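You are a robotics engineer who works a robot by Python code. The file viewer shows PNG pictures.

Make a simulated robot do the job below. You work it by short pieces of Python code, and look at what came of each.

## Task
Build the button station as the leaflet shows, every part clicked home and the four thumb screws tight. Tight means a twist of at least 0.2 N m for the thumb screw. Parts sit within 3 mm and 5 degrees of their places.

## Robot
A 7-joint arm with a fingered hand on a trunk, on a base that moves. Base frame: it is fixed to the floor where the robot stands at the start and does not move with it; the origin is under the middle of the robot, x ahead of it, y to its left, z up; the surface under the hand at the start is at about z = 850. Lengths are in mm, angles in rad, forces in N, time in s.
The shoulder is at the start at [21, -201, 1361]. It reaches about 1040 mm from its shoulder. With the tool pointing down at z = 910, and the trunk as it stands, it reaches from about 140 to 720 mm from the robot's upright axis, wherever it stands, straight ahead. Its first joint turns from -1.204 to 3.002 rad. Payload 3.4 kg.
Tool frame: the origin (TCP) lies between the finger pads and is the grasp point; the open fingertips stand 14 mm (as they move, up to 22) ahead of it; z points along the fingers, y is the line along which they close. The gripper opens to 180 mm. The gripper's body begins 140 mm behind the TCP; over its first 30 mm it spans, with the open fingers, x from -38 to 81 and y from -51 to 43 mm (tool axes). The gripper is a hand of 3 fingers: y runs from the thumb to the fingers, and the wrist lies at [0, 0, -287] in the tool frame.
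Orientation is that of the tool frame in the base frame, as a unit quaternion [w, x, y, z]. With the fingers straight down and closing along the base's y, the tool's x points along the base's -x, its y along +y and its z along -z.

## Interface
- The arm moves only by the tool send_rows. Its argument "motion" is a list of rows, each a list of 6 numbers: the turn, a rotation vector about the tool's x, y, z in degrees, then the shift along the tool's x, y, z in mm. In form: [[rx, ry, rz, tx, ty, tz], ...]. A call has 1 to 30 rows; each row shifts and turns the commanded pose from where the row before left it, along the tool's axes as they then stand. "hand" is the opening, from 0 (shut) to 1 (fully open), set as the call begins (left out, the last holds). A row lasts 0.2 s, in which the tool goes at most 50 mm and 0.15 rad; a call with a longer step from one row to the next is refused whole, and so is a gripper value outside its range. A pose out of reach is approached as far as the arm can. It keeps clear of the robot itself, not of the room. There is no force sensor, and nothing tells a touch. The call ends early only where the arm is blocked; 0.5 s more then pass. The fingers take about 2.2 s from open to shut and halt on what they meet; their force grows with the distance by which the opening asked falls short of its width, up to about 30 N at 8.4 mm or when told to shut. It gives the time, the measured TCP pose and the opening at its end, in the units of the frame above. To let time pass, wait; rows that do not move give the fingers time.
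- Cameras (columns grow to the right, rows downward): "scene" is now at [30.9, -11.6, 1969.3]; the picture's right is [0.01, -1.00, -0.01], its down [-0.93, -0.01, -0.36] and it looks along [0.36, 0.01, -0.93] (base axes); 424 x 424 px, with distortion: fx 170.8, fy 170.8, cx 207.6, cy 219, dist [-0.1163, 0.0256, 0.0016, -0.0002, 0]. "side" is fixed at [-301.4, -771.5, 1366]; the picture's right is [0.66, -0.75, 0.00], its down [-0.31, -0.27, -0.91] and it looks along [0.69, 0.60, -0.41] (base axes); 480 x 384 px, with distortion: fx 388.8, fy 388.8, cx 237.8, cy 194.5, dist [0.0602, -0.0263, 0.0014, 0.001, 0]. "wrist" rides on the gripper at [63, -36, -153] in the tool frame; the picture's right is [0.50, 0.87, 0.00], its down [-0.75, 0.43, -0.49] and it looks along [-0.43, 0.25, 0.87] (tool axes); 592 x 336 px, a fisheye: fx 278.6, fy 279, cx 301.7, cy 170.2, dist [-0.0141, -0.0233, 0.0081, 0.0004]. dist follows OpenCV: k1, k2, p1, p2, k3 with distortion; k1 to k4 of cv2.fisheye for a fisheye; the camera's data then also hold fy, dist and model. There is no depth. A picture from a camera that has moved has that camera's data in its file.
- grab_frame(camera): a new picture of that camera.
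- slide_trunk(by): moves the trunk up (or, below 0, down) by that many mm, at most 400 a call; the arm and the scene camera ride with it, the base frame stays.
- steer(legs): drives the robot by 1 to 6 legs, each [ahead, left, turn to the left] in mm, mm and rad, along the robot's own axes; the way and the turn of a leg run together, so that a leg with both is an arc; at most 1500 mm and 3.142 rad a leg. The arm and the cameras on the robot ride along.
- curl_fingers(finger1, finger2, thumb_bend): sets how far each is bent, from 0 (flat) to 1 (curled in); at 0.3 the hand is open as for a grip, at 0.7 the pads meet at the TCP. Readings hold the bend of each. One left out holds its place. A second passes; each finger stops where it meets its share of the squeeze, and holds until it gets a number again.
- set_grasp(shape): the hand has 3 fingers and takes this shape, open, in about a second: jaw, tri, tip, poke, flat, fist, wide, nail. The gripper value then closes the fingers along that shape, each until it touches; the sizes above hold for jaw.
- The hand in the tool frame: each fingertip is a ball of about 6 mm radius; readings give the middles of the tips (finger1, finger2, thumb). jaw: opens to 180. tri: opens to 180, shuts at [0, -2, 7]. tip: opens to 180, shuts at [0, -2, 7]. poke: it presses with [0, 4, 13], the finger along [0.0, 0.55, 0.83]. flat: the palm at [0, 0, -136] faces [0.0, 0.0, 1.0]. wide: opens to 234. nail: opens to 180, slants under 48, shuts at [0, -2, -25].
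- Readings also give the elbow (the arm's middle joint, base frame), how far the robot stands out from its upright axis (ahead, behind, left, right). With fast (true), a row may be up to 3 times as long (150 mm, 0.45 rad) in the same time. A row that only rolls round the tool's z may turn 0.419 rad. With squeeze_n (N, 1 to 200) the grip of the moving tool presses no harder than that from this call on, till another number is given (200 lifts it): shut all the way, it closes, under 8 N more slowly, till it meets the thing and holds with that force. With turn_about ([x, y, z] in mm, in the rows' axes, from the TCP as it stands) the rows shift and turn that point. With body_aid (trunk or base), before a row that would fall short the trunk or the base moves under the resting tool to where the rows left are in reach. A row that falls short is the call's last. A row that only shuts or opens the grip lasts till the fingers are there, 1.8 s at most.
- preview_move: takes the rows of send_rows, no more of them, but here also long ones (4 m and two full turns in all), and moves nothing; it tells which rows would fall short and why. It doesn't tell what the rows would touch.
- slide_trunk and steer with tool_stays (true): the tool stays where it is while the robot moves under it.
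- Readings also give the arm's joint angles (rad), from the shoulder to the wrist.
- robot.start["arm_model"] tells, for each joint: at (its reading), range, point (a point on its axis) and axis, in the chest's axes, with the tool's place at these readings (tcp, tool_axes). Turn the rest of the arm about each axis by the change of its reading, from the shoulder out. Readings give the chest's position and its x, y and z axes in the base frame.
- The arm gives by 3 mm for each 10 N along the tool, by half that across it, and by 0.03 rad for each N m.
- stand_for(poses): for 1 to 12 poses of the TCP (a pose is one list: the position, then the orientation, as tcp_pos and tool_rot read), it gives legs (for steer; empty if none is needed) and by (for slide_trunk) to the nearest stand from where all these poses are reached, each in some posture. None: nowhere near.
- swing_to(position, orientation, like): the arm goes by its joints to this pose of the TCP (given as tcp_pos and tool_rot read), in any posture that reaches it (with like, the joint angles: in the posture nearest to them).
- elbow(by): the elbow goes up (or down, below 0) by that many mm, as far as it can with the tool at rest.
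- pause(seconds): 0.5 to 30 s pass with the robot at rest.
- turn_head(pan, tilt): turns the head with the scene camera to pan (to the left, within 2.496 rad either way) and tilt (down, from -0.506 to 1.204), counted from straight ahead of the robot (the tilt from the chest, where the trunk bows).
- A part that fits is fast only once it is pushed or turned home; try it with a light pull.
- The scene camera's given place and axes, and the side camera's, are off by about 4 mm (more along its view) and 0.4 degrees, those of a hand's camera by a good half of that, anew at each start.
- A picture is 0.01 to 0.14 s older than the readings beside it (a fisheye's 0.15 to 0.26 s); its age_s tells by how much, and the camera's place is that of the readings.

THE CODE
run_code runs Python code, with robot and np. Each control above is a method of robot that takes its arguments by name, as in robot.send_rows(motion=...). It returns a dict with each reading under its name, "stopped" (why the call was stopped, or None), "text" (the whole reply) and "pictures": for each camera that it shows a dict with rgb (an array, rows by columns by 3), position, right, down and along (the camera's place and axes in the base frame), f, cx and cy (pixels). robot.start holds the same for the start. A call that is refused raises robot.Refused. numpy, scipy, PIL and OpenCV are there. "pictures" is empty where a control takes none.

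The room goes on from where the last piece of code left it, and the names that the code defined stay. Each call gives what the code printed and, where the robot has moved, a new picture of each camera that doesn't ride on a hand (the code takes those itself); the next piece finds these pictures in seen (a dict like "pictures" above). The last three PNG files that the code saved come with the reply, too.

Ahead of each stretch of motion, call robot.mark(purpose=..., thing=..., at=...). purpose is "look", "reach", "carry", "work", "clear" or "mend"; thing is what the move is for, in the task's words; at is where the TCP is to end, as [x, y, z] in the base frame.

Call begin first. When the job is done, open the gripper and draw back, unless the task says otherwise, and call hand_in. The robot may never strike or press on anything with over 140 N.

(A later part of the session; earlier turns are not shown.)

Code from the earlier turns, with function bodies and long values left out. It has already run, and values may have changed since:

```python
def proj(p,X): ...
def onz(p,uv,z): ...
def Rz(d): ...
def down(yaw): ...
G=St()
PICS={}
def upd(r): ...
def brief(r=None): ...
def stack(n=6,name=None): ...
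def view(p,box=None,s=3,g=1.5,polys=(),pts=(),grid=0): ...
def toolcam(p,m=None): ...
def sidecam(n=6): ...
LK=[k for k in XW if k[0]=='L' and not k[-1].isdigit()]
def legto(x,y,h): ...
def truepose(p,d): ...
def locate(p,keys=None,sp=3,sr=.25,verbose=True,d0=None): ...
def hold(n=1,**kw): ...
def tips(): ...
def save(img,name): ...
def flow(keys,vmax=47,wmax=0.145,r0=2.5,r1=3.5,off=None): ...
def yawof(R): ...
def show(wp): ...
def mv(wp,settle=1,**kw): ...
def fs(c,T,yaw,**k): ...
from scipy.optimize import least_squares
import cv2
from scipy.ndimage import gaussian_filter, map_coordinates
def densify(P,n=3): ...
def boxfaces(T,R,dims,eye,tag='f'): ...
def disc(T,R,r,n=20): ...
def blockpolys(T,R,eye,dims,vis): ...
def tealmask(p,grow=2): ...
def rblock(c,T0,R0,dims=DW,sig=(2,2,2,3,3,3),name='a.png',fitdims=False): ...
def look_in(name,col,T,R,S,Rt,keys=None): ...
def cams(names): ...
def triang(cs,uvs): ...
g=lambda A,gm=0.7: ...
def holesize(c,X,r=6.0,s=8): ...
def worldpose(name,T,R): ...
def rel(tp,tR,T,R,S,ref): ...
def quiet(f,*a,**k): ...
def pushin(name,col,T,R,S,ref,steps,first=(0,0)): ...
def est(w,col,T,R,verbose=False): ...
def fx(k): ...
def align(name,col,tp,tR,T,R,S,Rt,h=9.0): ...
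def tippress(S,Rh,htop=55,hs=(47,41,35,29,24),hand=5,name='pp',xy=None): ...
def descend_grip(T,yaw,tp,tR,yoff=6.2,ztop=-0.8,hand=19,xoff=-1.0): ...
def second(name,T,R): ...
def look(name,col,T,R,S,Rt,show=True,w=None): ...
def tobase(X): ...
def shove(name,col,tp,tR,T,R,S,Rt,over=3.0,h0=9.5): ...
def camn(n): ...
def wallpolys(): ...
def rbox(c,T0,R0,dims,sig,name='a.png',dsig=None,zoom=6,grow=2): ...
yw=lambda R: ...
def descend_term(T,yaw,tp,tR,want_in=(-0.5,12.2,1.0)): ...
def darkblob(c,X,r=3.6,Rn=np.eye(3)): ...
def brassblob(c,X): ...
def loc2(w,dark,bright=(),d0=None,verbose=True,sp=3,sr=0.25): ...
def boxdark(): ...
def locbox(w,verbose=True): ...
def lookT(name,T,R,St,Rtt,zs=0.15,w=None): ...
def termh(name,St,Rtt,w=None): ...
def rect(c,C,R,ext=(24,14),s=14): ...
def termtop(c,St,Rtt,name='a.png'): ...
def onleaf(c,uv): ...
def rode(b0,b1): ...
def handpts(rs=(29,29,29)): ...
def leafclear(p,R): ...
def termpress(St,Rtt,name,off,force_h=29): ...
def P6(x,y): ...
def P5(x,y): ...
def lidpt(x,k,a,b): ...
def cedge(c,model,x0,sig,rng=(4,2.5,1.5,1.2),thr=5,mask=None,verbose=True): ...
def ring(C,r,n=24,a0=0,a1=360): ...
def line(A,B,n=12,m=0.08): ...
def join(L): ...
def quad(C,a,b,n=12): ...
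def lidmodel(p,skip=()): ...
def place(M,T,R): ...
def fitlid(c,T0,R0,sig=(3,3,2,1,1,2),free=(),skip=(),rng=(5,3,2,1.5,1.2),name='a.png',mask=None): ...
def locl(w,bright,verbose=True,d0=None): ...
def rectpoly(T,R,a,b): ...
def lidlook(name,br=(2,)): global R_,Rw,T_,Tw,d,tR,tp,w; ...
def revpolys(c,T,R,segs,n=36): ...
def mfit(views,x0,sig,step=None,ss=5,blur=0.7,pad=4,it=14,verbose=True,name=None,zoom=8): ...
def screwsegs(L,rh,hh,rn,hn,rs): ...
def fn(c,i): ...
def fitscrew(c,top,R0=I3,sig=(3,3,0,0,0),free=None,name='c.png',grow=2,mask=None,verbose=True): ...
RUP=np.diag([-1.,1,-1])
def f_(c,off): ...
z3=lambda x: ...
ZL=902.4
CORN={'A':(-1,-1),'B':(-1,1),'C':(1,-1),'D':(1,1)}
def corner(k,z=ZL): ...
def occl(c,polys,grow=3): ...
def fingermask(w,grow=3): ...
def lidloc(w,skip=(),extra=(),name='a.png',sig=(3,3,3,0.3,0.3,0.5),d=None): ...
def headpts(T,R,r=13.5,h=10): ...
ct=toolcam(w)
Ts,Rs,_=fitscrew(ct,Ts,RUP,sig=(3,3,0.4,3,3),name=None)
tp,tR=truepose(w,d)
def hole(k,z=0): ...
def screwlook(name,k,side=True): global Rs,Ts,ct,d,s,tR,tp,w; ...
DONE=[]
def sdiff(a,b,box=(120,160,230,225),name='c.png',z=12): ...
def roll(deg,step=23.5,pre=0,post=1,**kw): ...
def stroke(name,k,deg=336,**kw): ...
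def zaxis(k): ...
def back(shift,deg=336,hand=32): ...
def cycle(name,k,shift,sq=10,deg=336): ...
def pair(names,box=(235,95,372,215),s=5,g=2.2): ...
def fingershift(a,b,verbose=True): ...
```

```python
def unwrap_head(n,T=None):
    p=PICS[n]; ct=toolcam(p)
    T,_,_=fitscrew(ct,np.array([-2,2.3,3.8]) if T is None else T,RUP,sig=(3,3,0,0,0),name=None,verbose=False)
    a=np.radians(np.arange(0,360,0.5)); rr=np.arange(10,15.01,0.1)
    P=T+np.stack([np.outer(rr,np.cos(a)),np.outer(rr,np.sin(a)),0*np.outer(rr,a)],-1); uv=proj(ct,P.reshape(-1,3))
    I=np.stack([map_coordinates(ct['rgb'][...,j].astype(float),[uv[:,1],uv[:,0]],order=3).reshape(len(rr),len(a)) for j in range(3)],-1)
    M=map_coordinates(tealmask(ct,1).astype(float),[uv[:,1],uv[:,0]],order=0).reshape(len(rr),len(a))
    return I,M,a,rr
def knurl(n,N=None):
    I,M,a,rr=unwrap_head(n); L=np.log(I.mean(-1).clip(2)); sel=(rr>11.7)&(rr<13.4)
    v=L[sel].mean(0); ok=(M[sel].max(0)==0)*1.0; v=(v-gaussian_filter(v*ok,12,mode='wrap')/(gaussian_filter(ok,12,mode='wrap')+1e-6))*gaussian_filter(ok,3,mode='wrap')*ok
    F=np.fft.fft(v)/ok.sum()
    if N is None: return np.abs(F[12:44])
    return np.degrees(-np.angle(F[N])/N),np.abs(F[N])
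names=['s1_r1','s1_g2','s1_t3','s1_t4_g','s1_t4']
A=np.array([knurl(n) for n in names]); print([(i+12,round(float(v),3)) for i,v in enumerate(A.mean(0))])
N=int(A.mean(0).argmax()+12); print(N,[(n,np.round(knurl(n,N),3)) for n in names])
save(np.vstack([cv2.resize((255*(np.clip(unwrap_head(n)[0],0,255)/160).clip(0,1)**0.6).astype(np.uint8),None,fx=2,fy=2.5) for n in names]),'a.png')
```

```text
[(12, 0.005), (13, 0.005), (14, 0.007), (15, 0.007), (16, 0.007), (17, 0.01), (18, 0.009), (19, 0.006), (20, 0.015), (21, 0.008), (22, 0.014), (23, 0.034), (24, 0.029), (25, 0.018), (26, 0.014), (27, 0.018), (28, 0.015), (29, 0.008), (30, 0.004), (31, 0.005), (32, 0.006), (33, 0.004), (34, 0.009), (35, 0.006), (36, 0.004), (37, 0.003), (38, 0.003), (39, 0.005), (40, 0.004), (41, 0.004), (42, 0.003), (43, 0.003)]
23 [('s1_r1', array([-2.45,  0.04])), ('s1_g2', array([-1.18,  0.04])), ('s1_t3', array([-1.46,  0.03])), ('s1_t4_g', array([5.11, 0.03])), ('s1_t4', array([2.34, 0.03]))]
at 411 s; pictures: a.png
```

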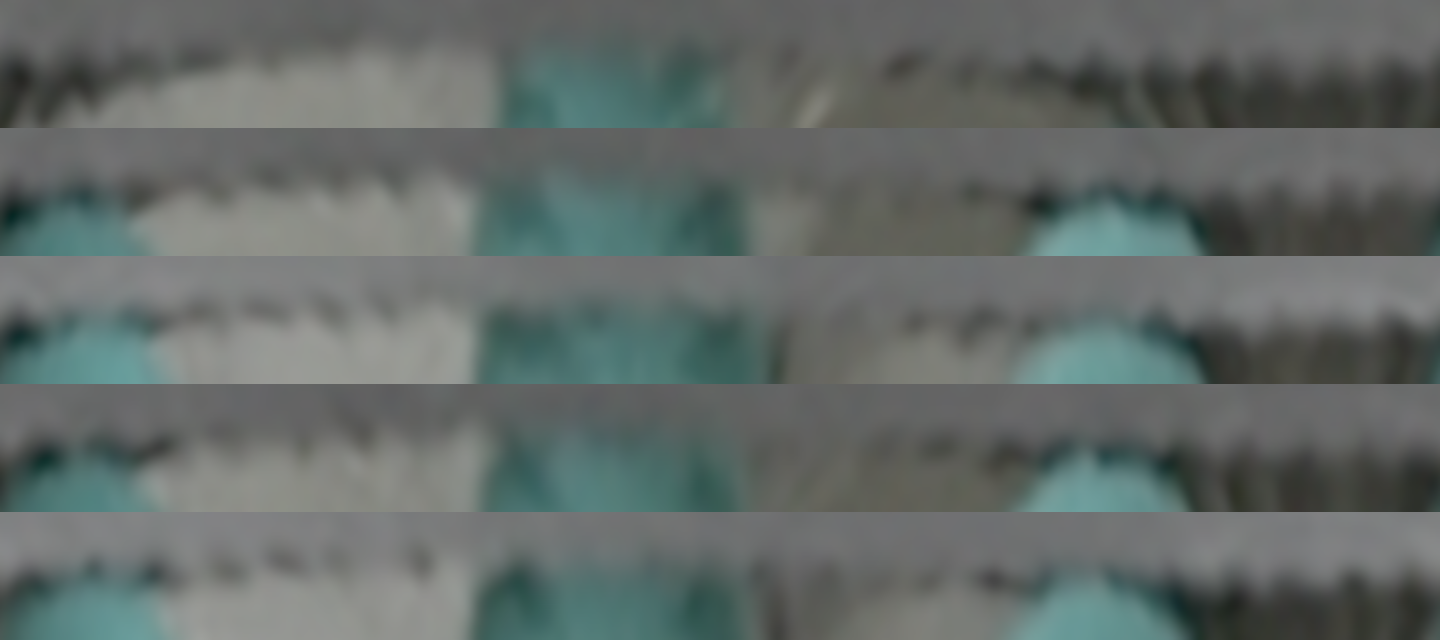

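```python
def cycle(name,k,shift,sq=15,deg=336):
    back(shift,deg); hold(1,hand=12/180,squeeze_n=sq); tips(); stack(4,name+'_g')
    stroke(name,k,deg); print('head top by axis',np.round(zaxis(k),2))
    fingershift(name+'_g',name); print('knurl',[np.round([knurl(n,N)[0] for n in (name+'_g',name)],1) for N in (23,24)])
    save(pair([name+'_g',name]),'a.png')
cycle('s1_t5','D',[-0.2,-0.2,0.3])
```

```text
t 415.4 stop None tcp [495.3 181.5 924. ] err [-0.36  3.39  1.02] rot err deg [-0.09  0.13  0.21] w 33.6 q [ 1.45 -0.04 -2.01  1.32  1.56 -1.13 -2.94]
t 416.4 w 23.8 tips [[15.8, 8.0, 6.8], [-15.2, 8.6, 7.3], [-0.3, -14.8, 6.3]]
t 420.2 stop None tcp [494.3 181.9 923.6] err [-1.36  3.79  0.62] rot err deg [0.11 0.12 0.18] w 23.8 q [ 1.42 -0.02 -1.97  1.33  1.51 -1.16  2.93]
t 420.2 w 23.8 tips [[14.7, 7.7, 7.8], [-15.2, 8.6, 7.3], [-0.3, -14.8, 6.3]]
yaw err 0.18
cedge [ 0.39 -0.16 -0.15  0.02 -0.12  1.97] sd [0.14 0.24 0.42 0.09 0.1  0.08] n 173 / 308 med 0.2
pic-cmd [-2.06  2.85  1.94] head in tool [-2.58  2.87  3.95] [-0.02  0.01 -1.  ] hole in tool [-1.37  2.07 22.52] head top z 920.96
head top by axis [923.96   0.96   0.05]
s1_t5_g -> s1_t5 radial [-0.37 -0.22  0.55] tangential [-0.06  0.87 -0.17] mean 0.21
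knurl [array([-6.4, -5.1]), array([-5.7, -7. ])]
at 420 s; pictures: scene, side, b.png, a.png
```

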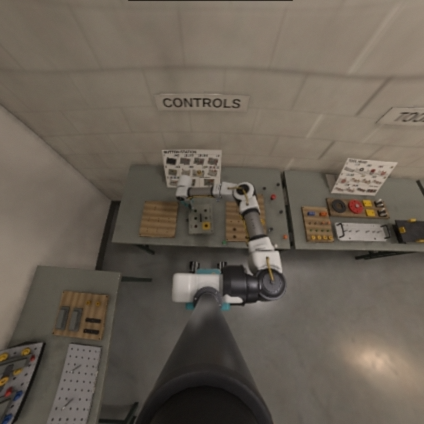

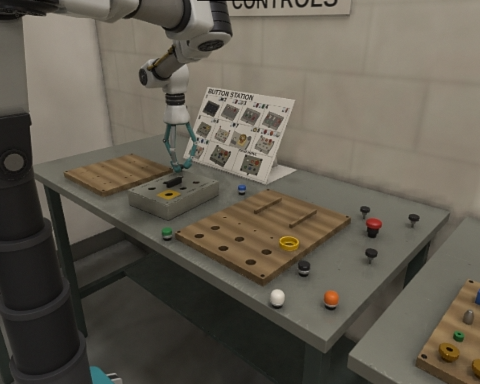

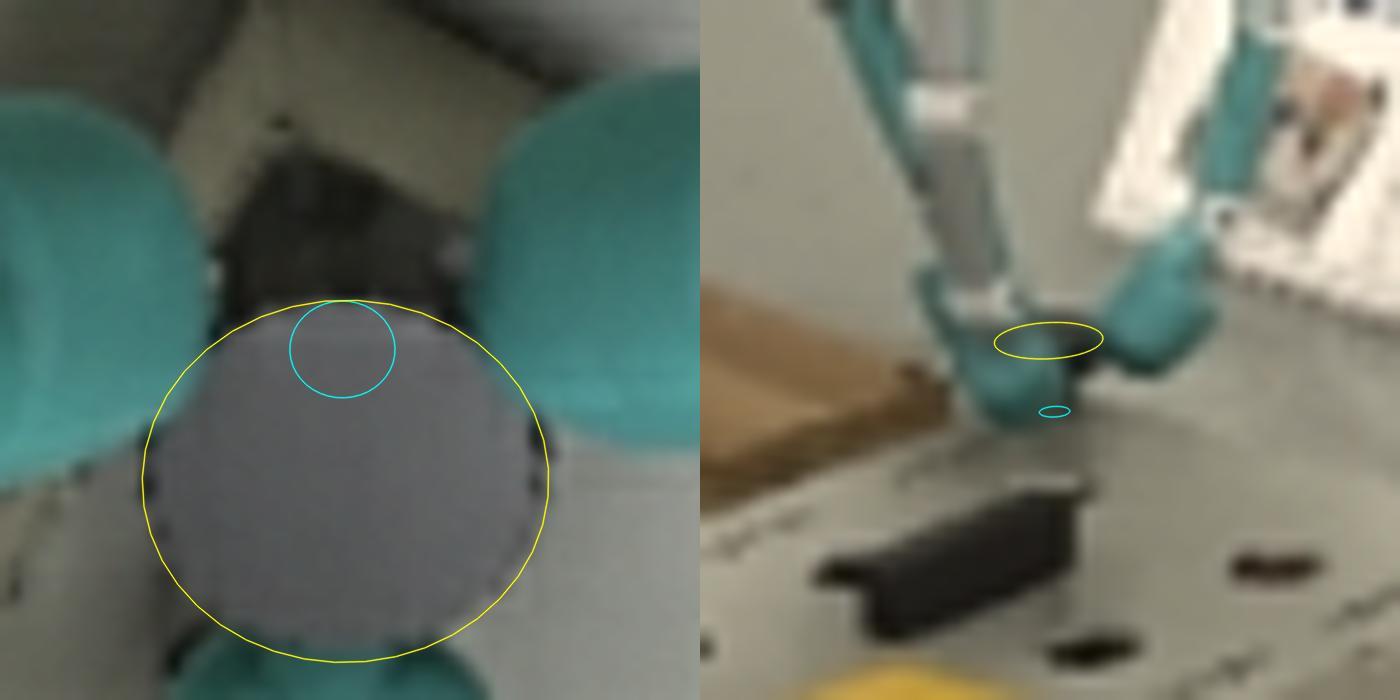

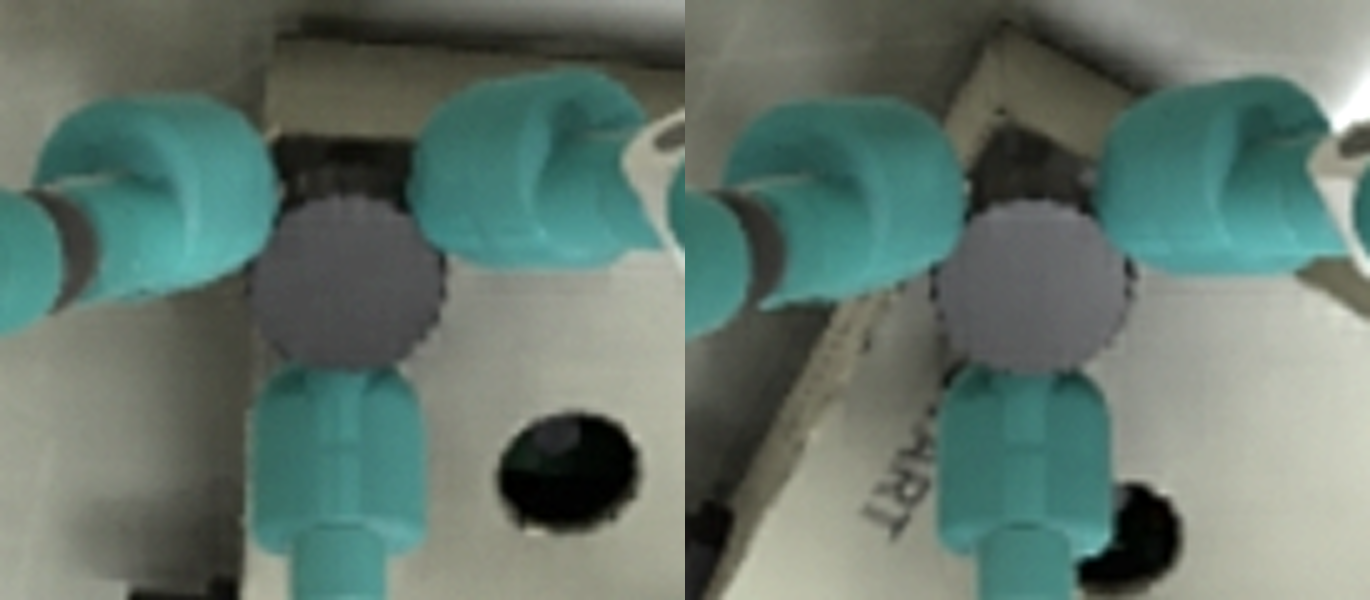

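```python
cycle('s1_t6','D',[-0.2,0.0,0.3])
```

```text
t 425.0 stop None tcp [494.3 181.3 924.7] err [-1.16  3.19  2.02] rot err deg [0.18 0.32 0.1 ] w 30.9 q [ 1.46 -0.03 -2.01  1.33  1.56 -1.13 -2.94]
t 426.0 w 21.0 tips [[15.5, 7.7, 6.0], [-15.1, 8.6, 7.0], [0.2, -15.1, 6.9]]
t 430.0 stop None tcp [500.6 183.6 922.4] err [ 5.14  5.49 -0.28] rot err deg [ 0.23 -0.11 -0.05] w 7.5 q [ 1.43 -0.02 -1.97  1.32  1.51 -1.15  2.93]
t 430.0 w 7.5 tips [[10.5, -4.3, 5.9], [13.0, 10.1, 1.4], [0.0, -12.7, 7.6]]
yaw err -0.05
cedge [-1.48  1.85 -0.34  0.24 -0.15  0.46] sd [0.17 0.23 0.5  0.1  0.12 0.09] n 148 / 308 med 0.18
pic-cmd [2.04 5.54 0.94] head in tool [-2.06  0.65  4.13] [-0.01 -0.   -1.  ] hole in tool [-5.36  4.73 21.17] head top z 919.48
head top by axis [909.13  14.45  -1.89]
s1_t6_g -> s1_t6 radial [ -3.14  -0.15 -13.46] tangential [  0.1    0.39 -16.41] mean -5.31
knurl [array([-0.2,  0.2]), array([-0.7, -5.3])]
at 430 s; pictures: scene, side, b.png, a.png
```

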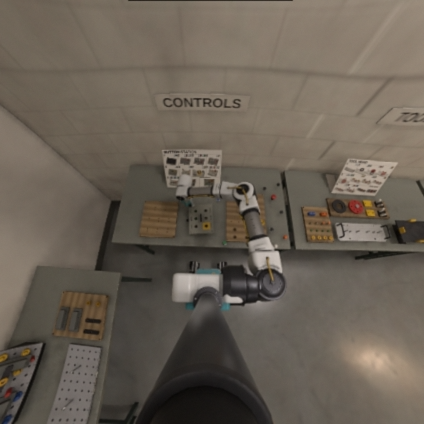

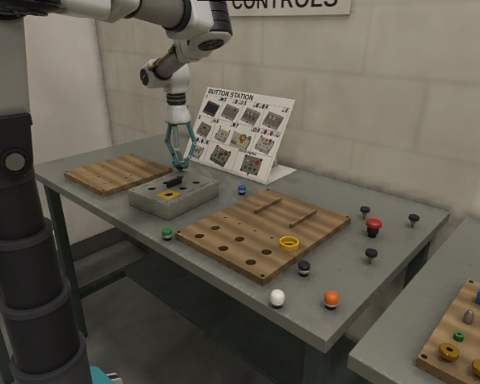

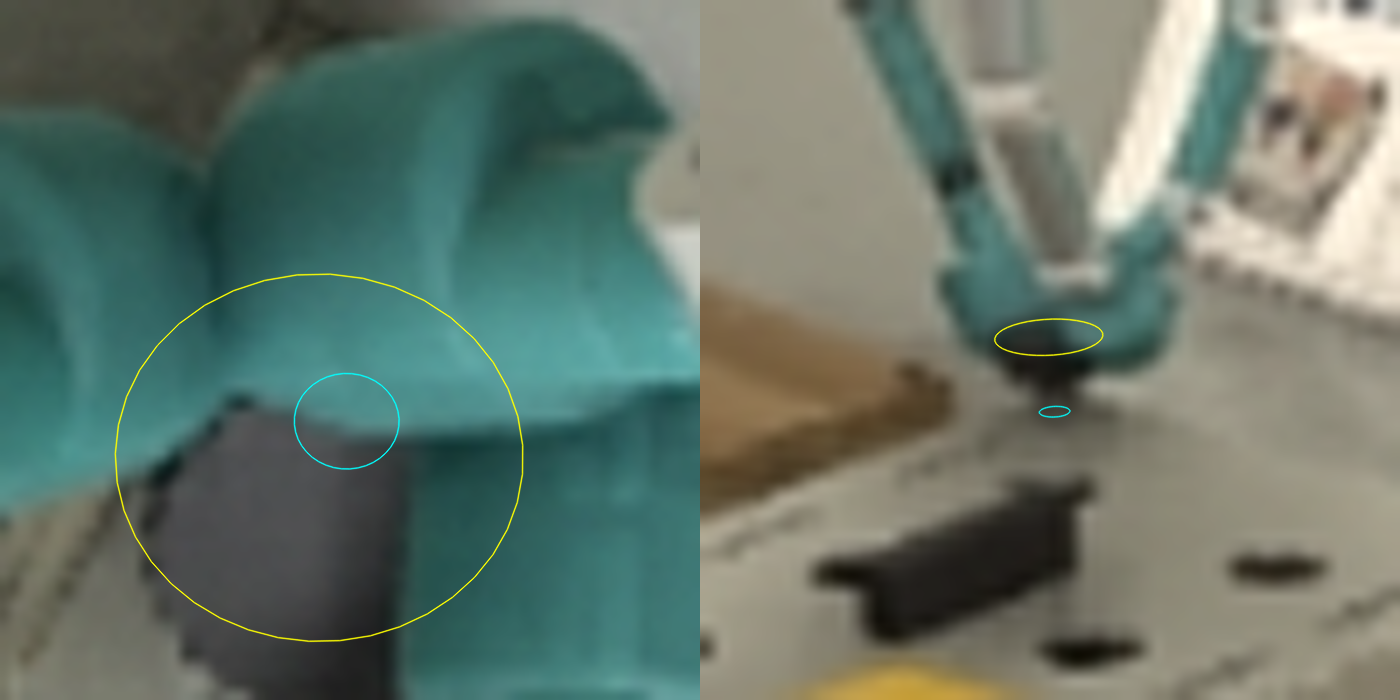

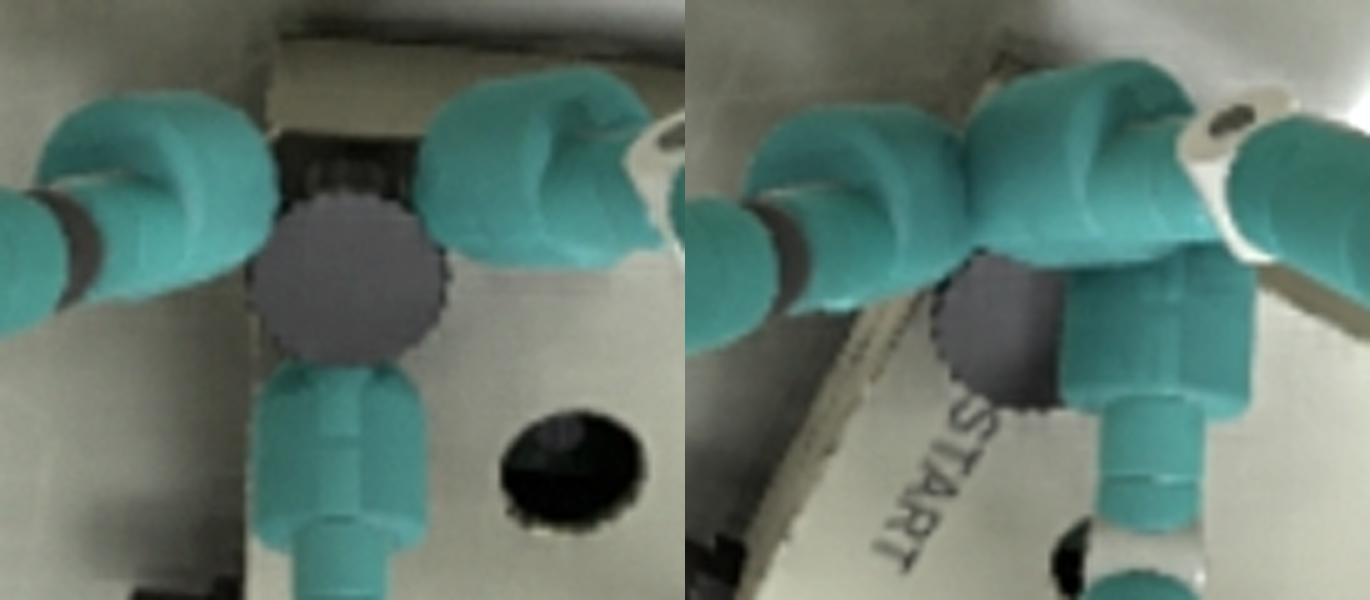

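```python
robot.mark(purpose='mend',thing='thumb screw',at=[round(float(a)) for a in corner('D',924)])
hold(1,hand=40/180); tips(); brief()
Ts=np.array([-2.5,2.5,4.]); screwlook('s1_o','D'); print('head top by axis',np.round(zaxis('D'),2))
sdiff('side_s1_c4','side_s1_o')
```

```text
t 431.7 w 39.9 tips [[23.8, 12.3, 7.6], [-23.0, 13.2, 6.3], [-0.2, -25.5, 7.6]]
t 431.7 stop None tcp [491.9 179.8 923.1] err [-3.56  1.69  0.42] rot err deg [-0.    0.11  0.29] w 39.9 q [ 1.43 -0.02 -1.97  1.33  1.52 -1.16  2.93]
cedge [-0.38  0.8  -0.48  0.21 -0.3   0.48] sd [0.14 0.23 0.43 0.08 0.1  0.07] n 185 / 308 med 0.19
pic-cmd [-3.28  2.92  2.85] head in tool [-1.18  1.96  3.85] [-0.05  0.05 -1.  ] hole in tool [ 0.1   2.17 23.13] head top z 921.67
head top by axis [923.76   1.76  -0.84]
at 432 s; pictures: scene, side, a.png, b.png, c.png
```

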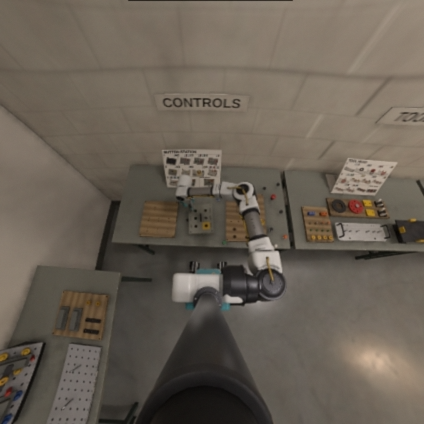

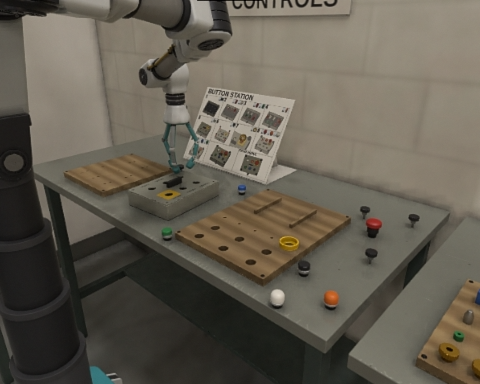

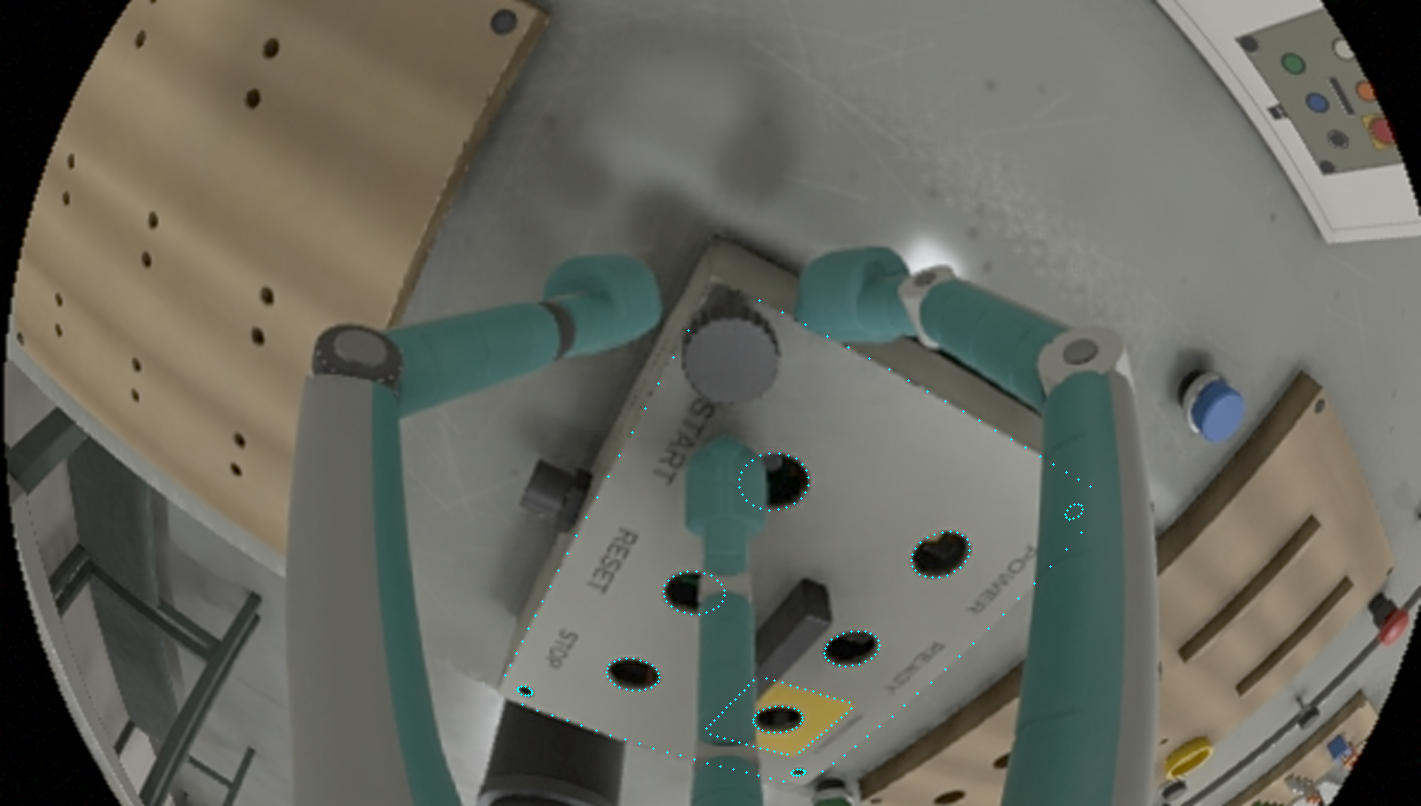

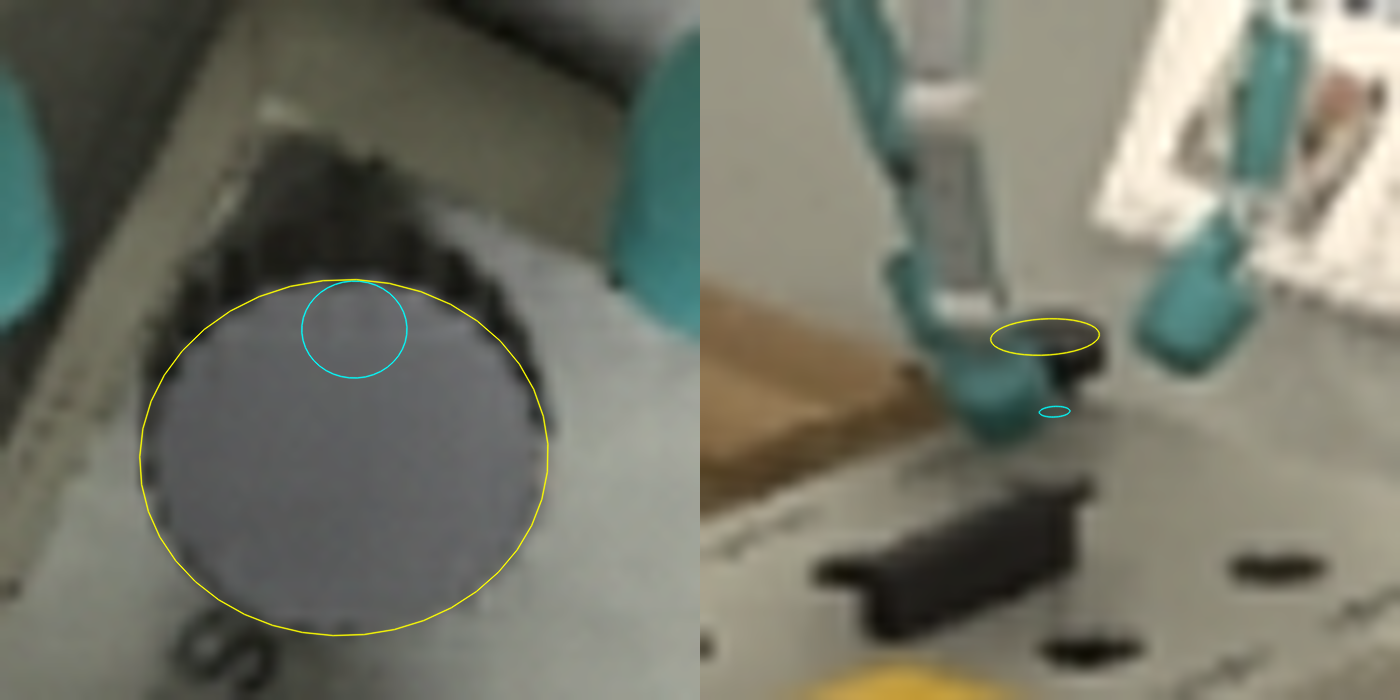

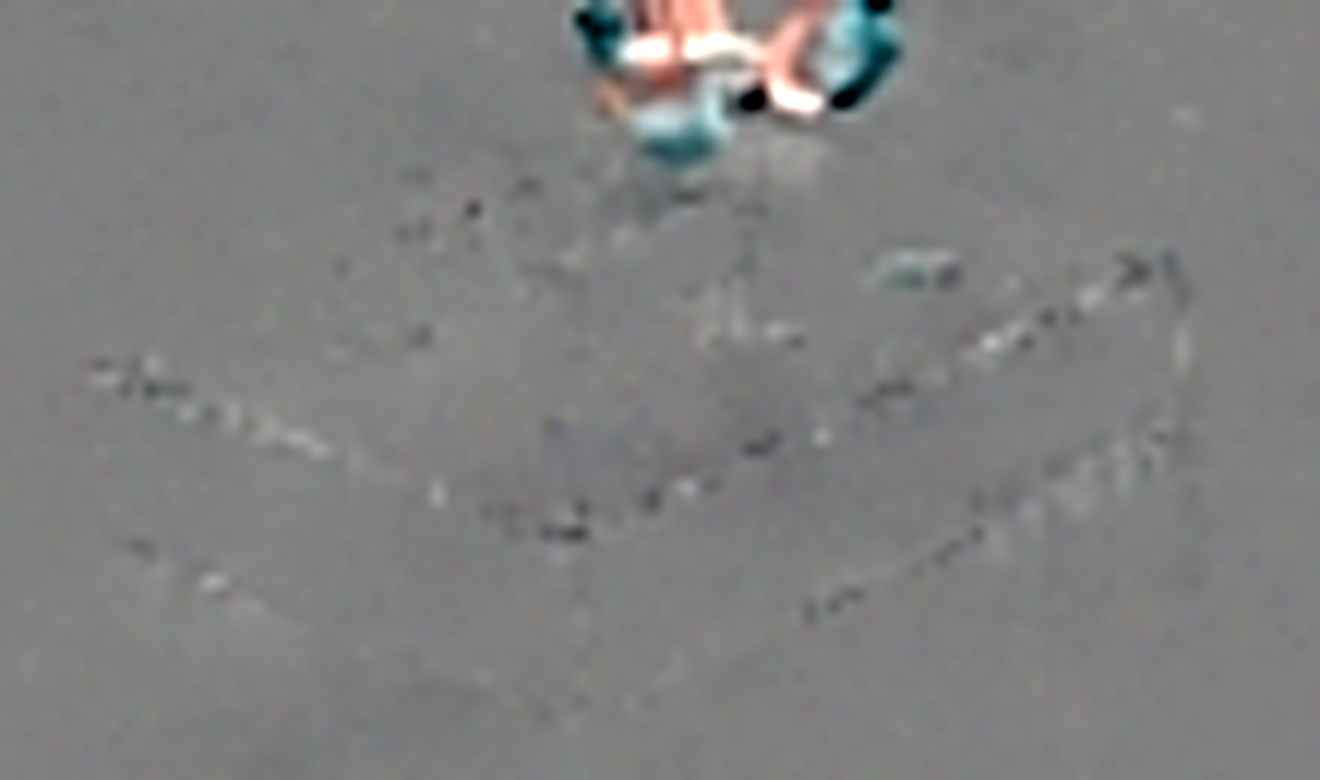

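```python
robot.mark(purpose='work',thing='thumb screw',at=[round(float(a)) for a in corner('D',924)])
back([0.4,0.3,0],deg=60,hand=32)
hold(1,hand=8/180,squeeze_n=28); tips()
def yawpic(w):
    dd=quiet(lidloc,w,skip=[('c',*CORN[j]) for j in CORN if j in set(DONE)|{CUR}],extra=[headpts(np.array([-1.5,2,2.]),RUP)],name=None); return dd
def twistlog(name,ref=None):
    w=stack(4,name); dd=yawpic(w); tp_,tR_=truepose(w,dd); e=lambda R:round((yawof(R)-yawof(G.R)+180)%360-180,2)
    T=np.array(G.r['fingertips']); A=np.degrees(np.arctan2(T[:,1],T[:,0]))-[30,150,-90]
    print(name,'yaw err read',e(w['R']),'pic',e(tR_),'pos',(tp_-G.p).round(1),'tip angles',((A+180)%360-180).round(0),'r',np.hypot(T[:,0],T[:,1]).round(1),'knurl',round(knurl(name,24)[0],1),round(knurl(name,23)[0],1))
    if ref: fingershift(ref,name)
    return e(w['R']),e(tR_)
CUR='D'
twistlog('s1_k0')
def twist(deg,**kw):
    n=max(1,int(np.ceil(abs(deg)/4))); r=robot.send_rows(motion=[[0,0,deg/n,0,0,0]]*n+[[0]*6]*2,**kw); upd(r); G.R=G.R@Rz(deg)
    if r['stopped']: print('STOPPED',r['text'])
for i in (1,2):
    twist(5); twistlog(f's1_k{i}','s1_k0')
save(pair(['s1_k0','s1_k2']),'a.png')
```

```text
t 433.9 stop None tcp [494.9 180.3 922.2] err [-0.97  2.48 -0.48] rot err deg [-0.06  0.1   0.36] w 31.9 q [ 1.43 -0.02 -1.98  1.33  1.52 -1.15  1.88]
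t 435.0 w 24.0 tips [[13.5, 8.6, 6.2], [-13.9, 9.2, 6.9], [-0.5, -14.8, 5.8]]
s1_k0 yaw err read 0.16 pic 0.41 pos [-4.   3.7  1.3] tip angles [ 2. -3. -2.] r [16.  16.7 14.8] knurl -6.6 -7.5
s1_k1 yaw err read 0.18 pic 0.39 pos [-3.9  3.2  1.4] tip angles [-3. -5. -2.] r [15.3 16.5 14.8] knurl 1.6 3.1
s1_k0 -> s1_k1 radial [ 0.08  0.19 -0.55] tangential [-0.12 -1.35 -1.13] mean -0.87
s1_k2 yaw err read 0.47 pic 1.31 pos [-3.8  2.7  1. ] tip angles [-5. -5. -2.] r [15.2 16.5 14.8] knurl -0.5 -0.1
s1_k0 -> s1_k2 radial [ 0.24  0.1  -0.82] tangential [-0.11 -2.19 -1.64] mean -1.31
at 438 s; pictures: scene, side, a.png
```

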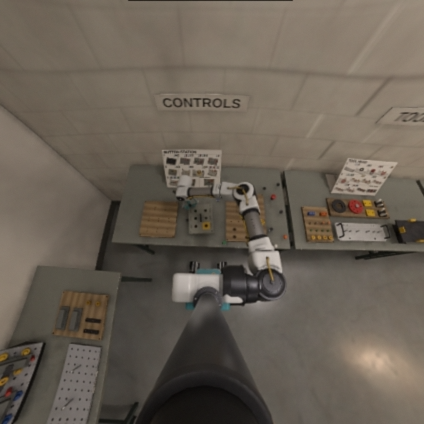

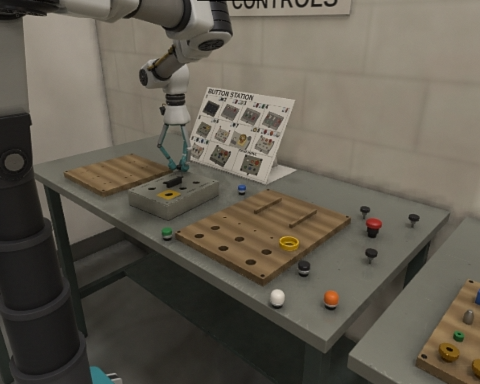

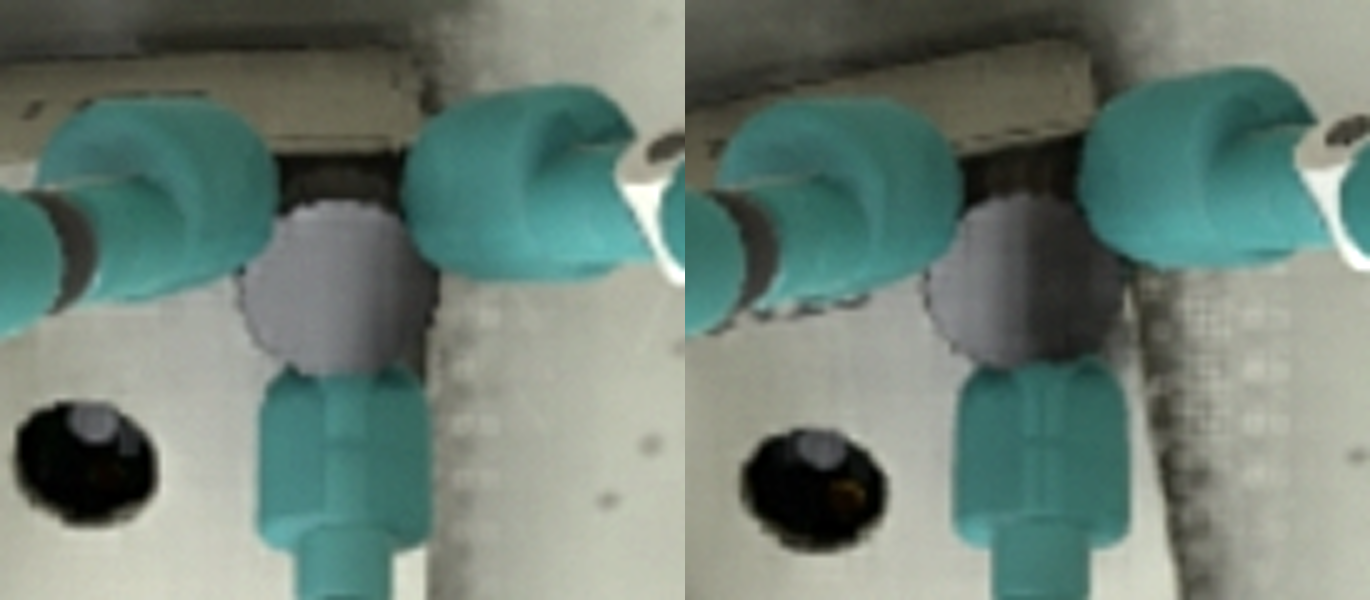

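```python
for n in ('s1_k0','s1_k1','s1_k2'):
    w=PICS[n]; dd=lidloc(w,skip=[('c',1,1)],extra=[headpts(np.array([-1.5,2,2.]),RUP)]); print(dd.round(2)); dL=locate(w,keys=LK,d0=dd)
s=sidecam(12); PICS['side_k2']=s; sdiff('side_s1_o','side_k2')
print(G.r['joint angles'])
```

```text
cedge [ 0.72  0.57 -0.08  0.05 -0.06  0.45] sd [0.14 0.24 0.49 0.12 0.11 0.08] n 121 / 308 med 0.2
[ 0.22  0.07  1.92  0.05 -0.06  0.25]
too few []
cedge [-0.99  1.45 -0.21  0.21 -0.15  0.41] sd [0.14 0.21 0.35 0.1  0.09 0.07] n 127 / 308 med 0.12
[-1.49  0.95  1.79  0.21 -0.15  0.21]
too few []
cedge [-0.6   1.47 -0.53  0.03  0.    1.04] sd [0.14 0.2  0.34 0.09 0.09 0.07] n 147 / 308 med 0.2
[-1.1   0.97  1.47  0.03  0.    0.84]
too few []
[1.426, -0.023, -1.972, 1.33, 1.517, -1.154, 2.051]
at 438 s; pictures: a.png, c.png
```

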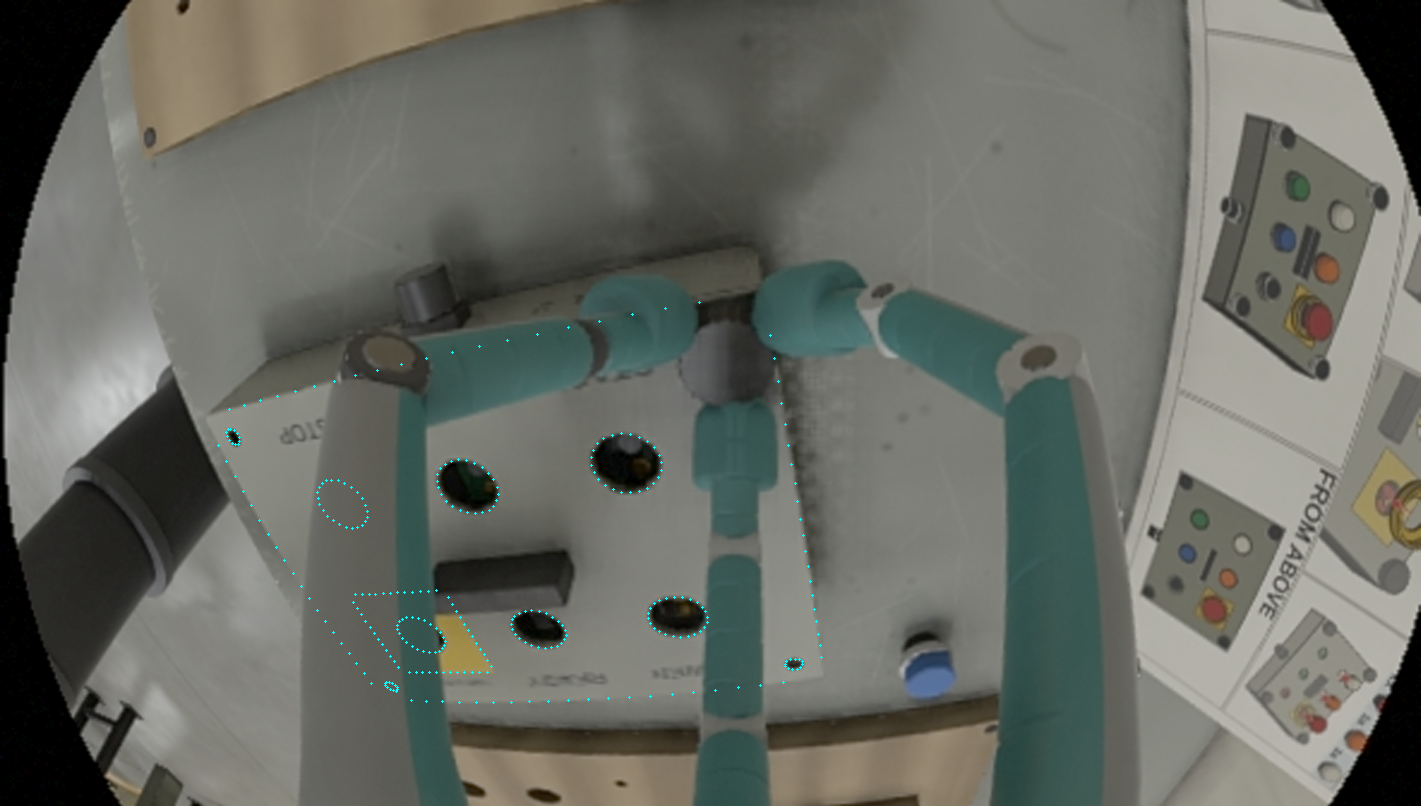

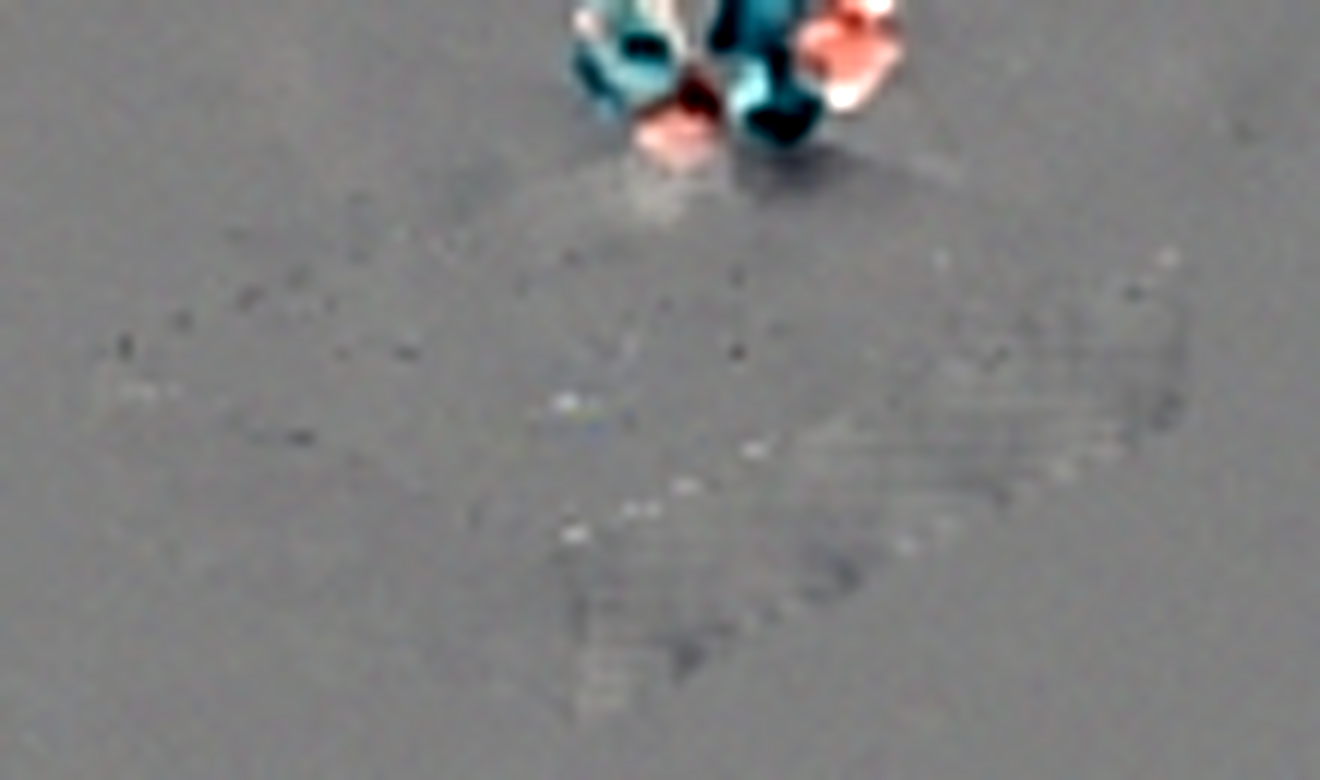

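```python
for i in (3,4):
    twist(5); twistlog(f's1_k{i}','s1_k0'); print(G.r['time_s'],G.r['joint angles'],PICS[f's1_k{i}']['age_s'])
save(pair(['s1_k3','s1_k4']),'a.png')
```

```text
s1_k3 yaw err read 0.8 pic 1.1 pos [-3.7  3.   1.7] tip angles [-5. -5. -2.] r [15.2 16.5 14.8] knurl -5.4 -3.8
s1_k0 -> s1_k3 radial [ 0.27 -0.03 -0.93] tangential [-0.08 -2.44 -1.96] mean -1.49
439.1 [1.422, -0.021, -1.967, 1.33, 1.513, -1.157, 2.131] 0.231
s1_k4 yaw err read 0.63 pic 1.39 pos [-3.1  2.8  1.5] tip angles [-5. -5. -2.] r [15.5 16.5 14.8] knurl -5.6 -2.9
s1_k0 -> s1_k4 radial [ 0.43 -0.28 -0.69] tangential [-0.1  -1.69 -1.05] mean -0.95
440.1 [1.431, -0.023, -1.981, 1.335, 1.518, -1.143, 2.225] 0.26
at 440 s; pictures: scene, side, a.png
```

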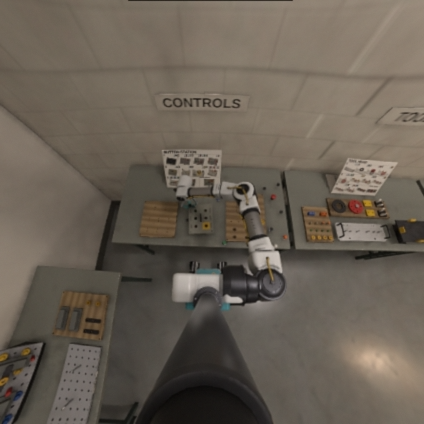

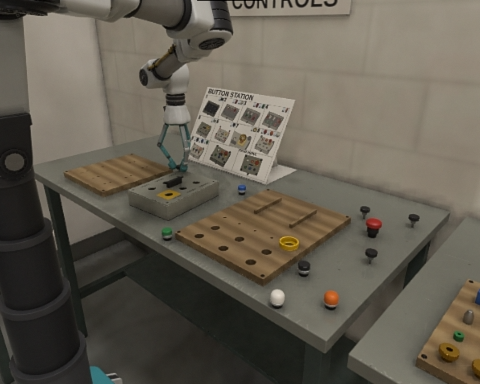

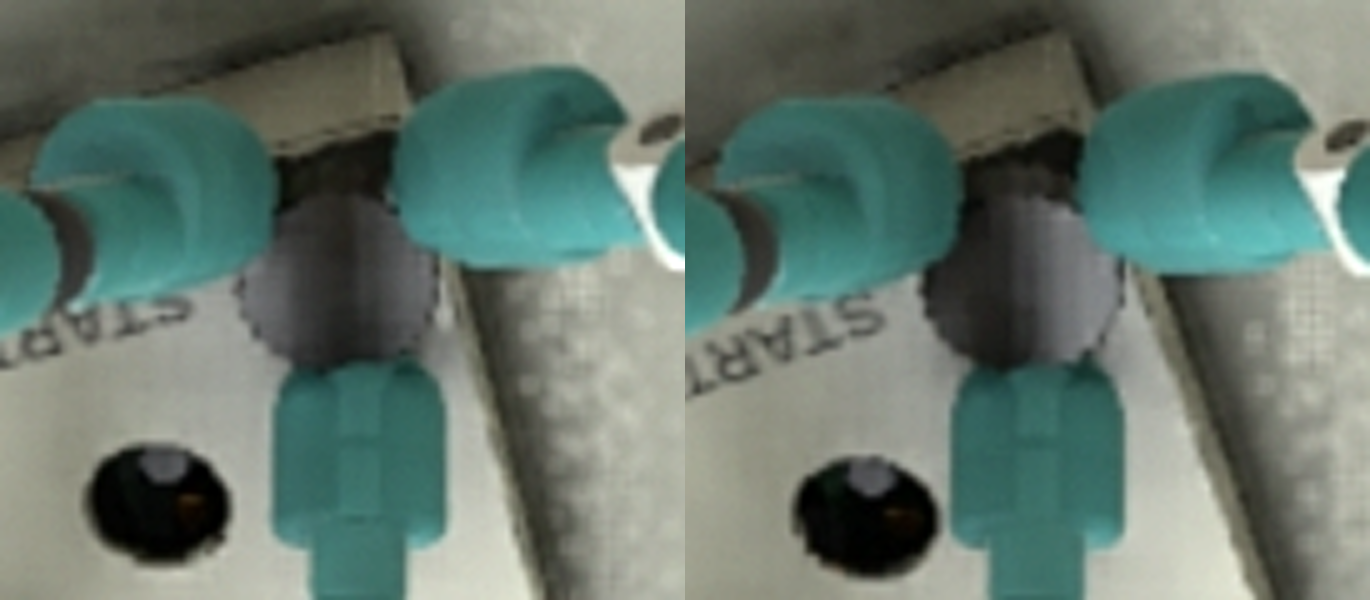

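```python
robot.mark(purpose='clear',thing='thumb screw',at=[round(float(a)) for a in corner('D',960)])
hold(1,hand=36/180); twistlog('s1_k5'); print(G.r['time_s'],G.r['joint angles'],PICS['s1_k5']['age_s'])
save(pair(['s1_k4','s1_k5']),'a.png')
```

```text
s1_k5 yaw err read 0.04 pic 0.51 pos [-3.5  3.5  4.3] tip angles [-1.  1.  0.] r [23.6 24.  23.6] knurl -6.7 -5.6
442.4 [1.431, -0.023, -1.977, 1.33, 1.522, -1.147, 2.231] 0.233
at 442 s; pictures: scene, side, a.png
```

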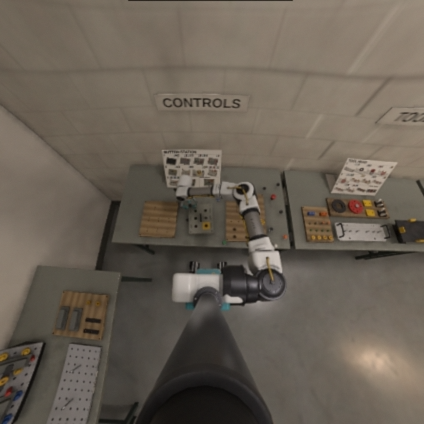

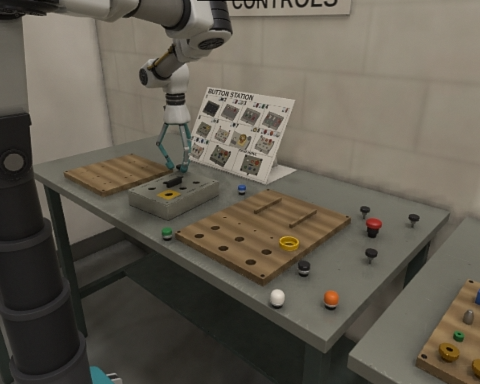

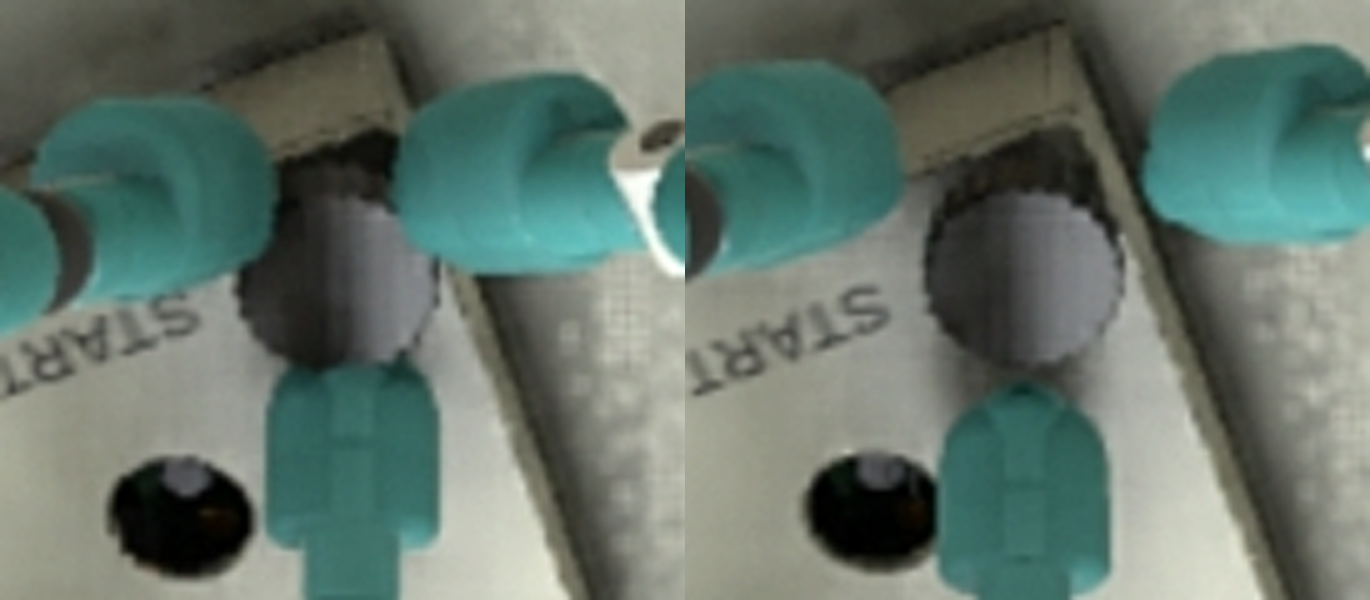

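```python
DONE=['D']
y0=yawof(G.R); print(y0)
wp=flow([(G.p.copy(),G.R.copy()),(G.p+[0,0,24],down(y0+8)),(G.p+[-25,-30,46],down(y0+30))],vmax=30,wmax=0.145,r0=2,r1=2); show(wp)
mv(wp,settle=0)
robot.mark(purpose='reach',thing='thumb screw',at=[468,-500,887])
b0=list(G.r['robot x, y, heading']); leg=legto(19,-129,0); print(leg)
r=robot.steer(legs=[leg]); upd(r); b1=list(r['robot x, y, heading']); rode(b0,b1); print(b1); brief(); print(r['chest position'])
w=stack(6,'A0'); save(view(w,s=2.4),'a.png')
```

```text
-138.00000000000003
[496. 178. 930.] -136.4 0.0
[496. 178. 945.] -130.7 0.0
[492. 173. 957.] -123.1 0.0
[482. 161. 964.] -115.6 0.0
[474. 151. 968.] -109.9 0.0
[471. 148. 969.] -108.0 0.0
t 444.1 stop None tcp [469.8 148.8 969.2] err [-1.07  0.98  0.52] rot err deg [0.19 0.13 0.18] w 36.4 q [ 1.54  0.1  -1.97  1.58  1.53 -1.17  1.81]
[76.88706779986067, -171.1316872996924, -0.006]
[14.6, -127.9, -0.008]
t 446.3 stop None tcp [547.8 -23.4 968.2] err [ 2.5   6.   -0.48] rot err deg [0.28 0.2  0.41] w 36.3 q [ 1.54  0.1  -1.97  1.58  1.53 -1.17  1.81]
[20.5, -129.7, 1421.4]
at 446 s; pictures: scene, side, a.png
```

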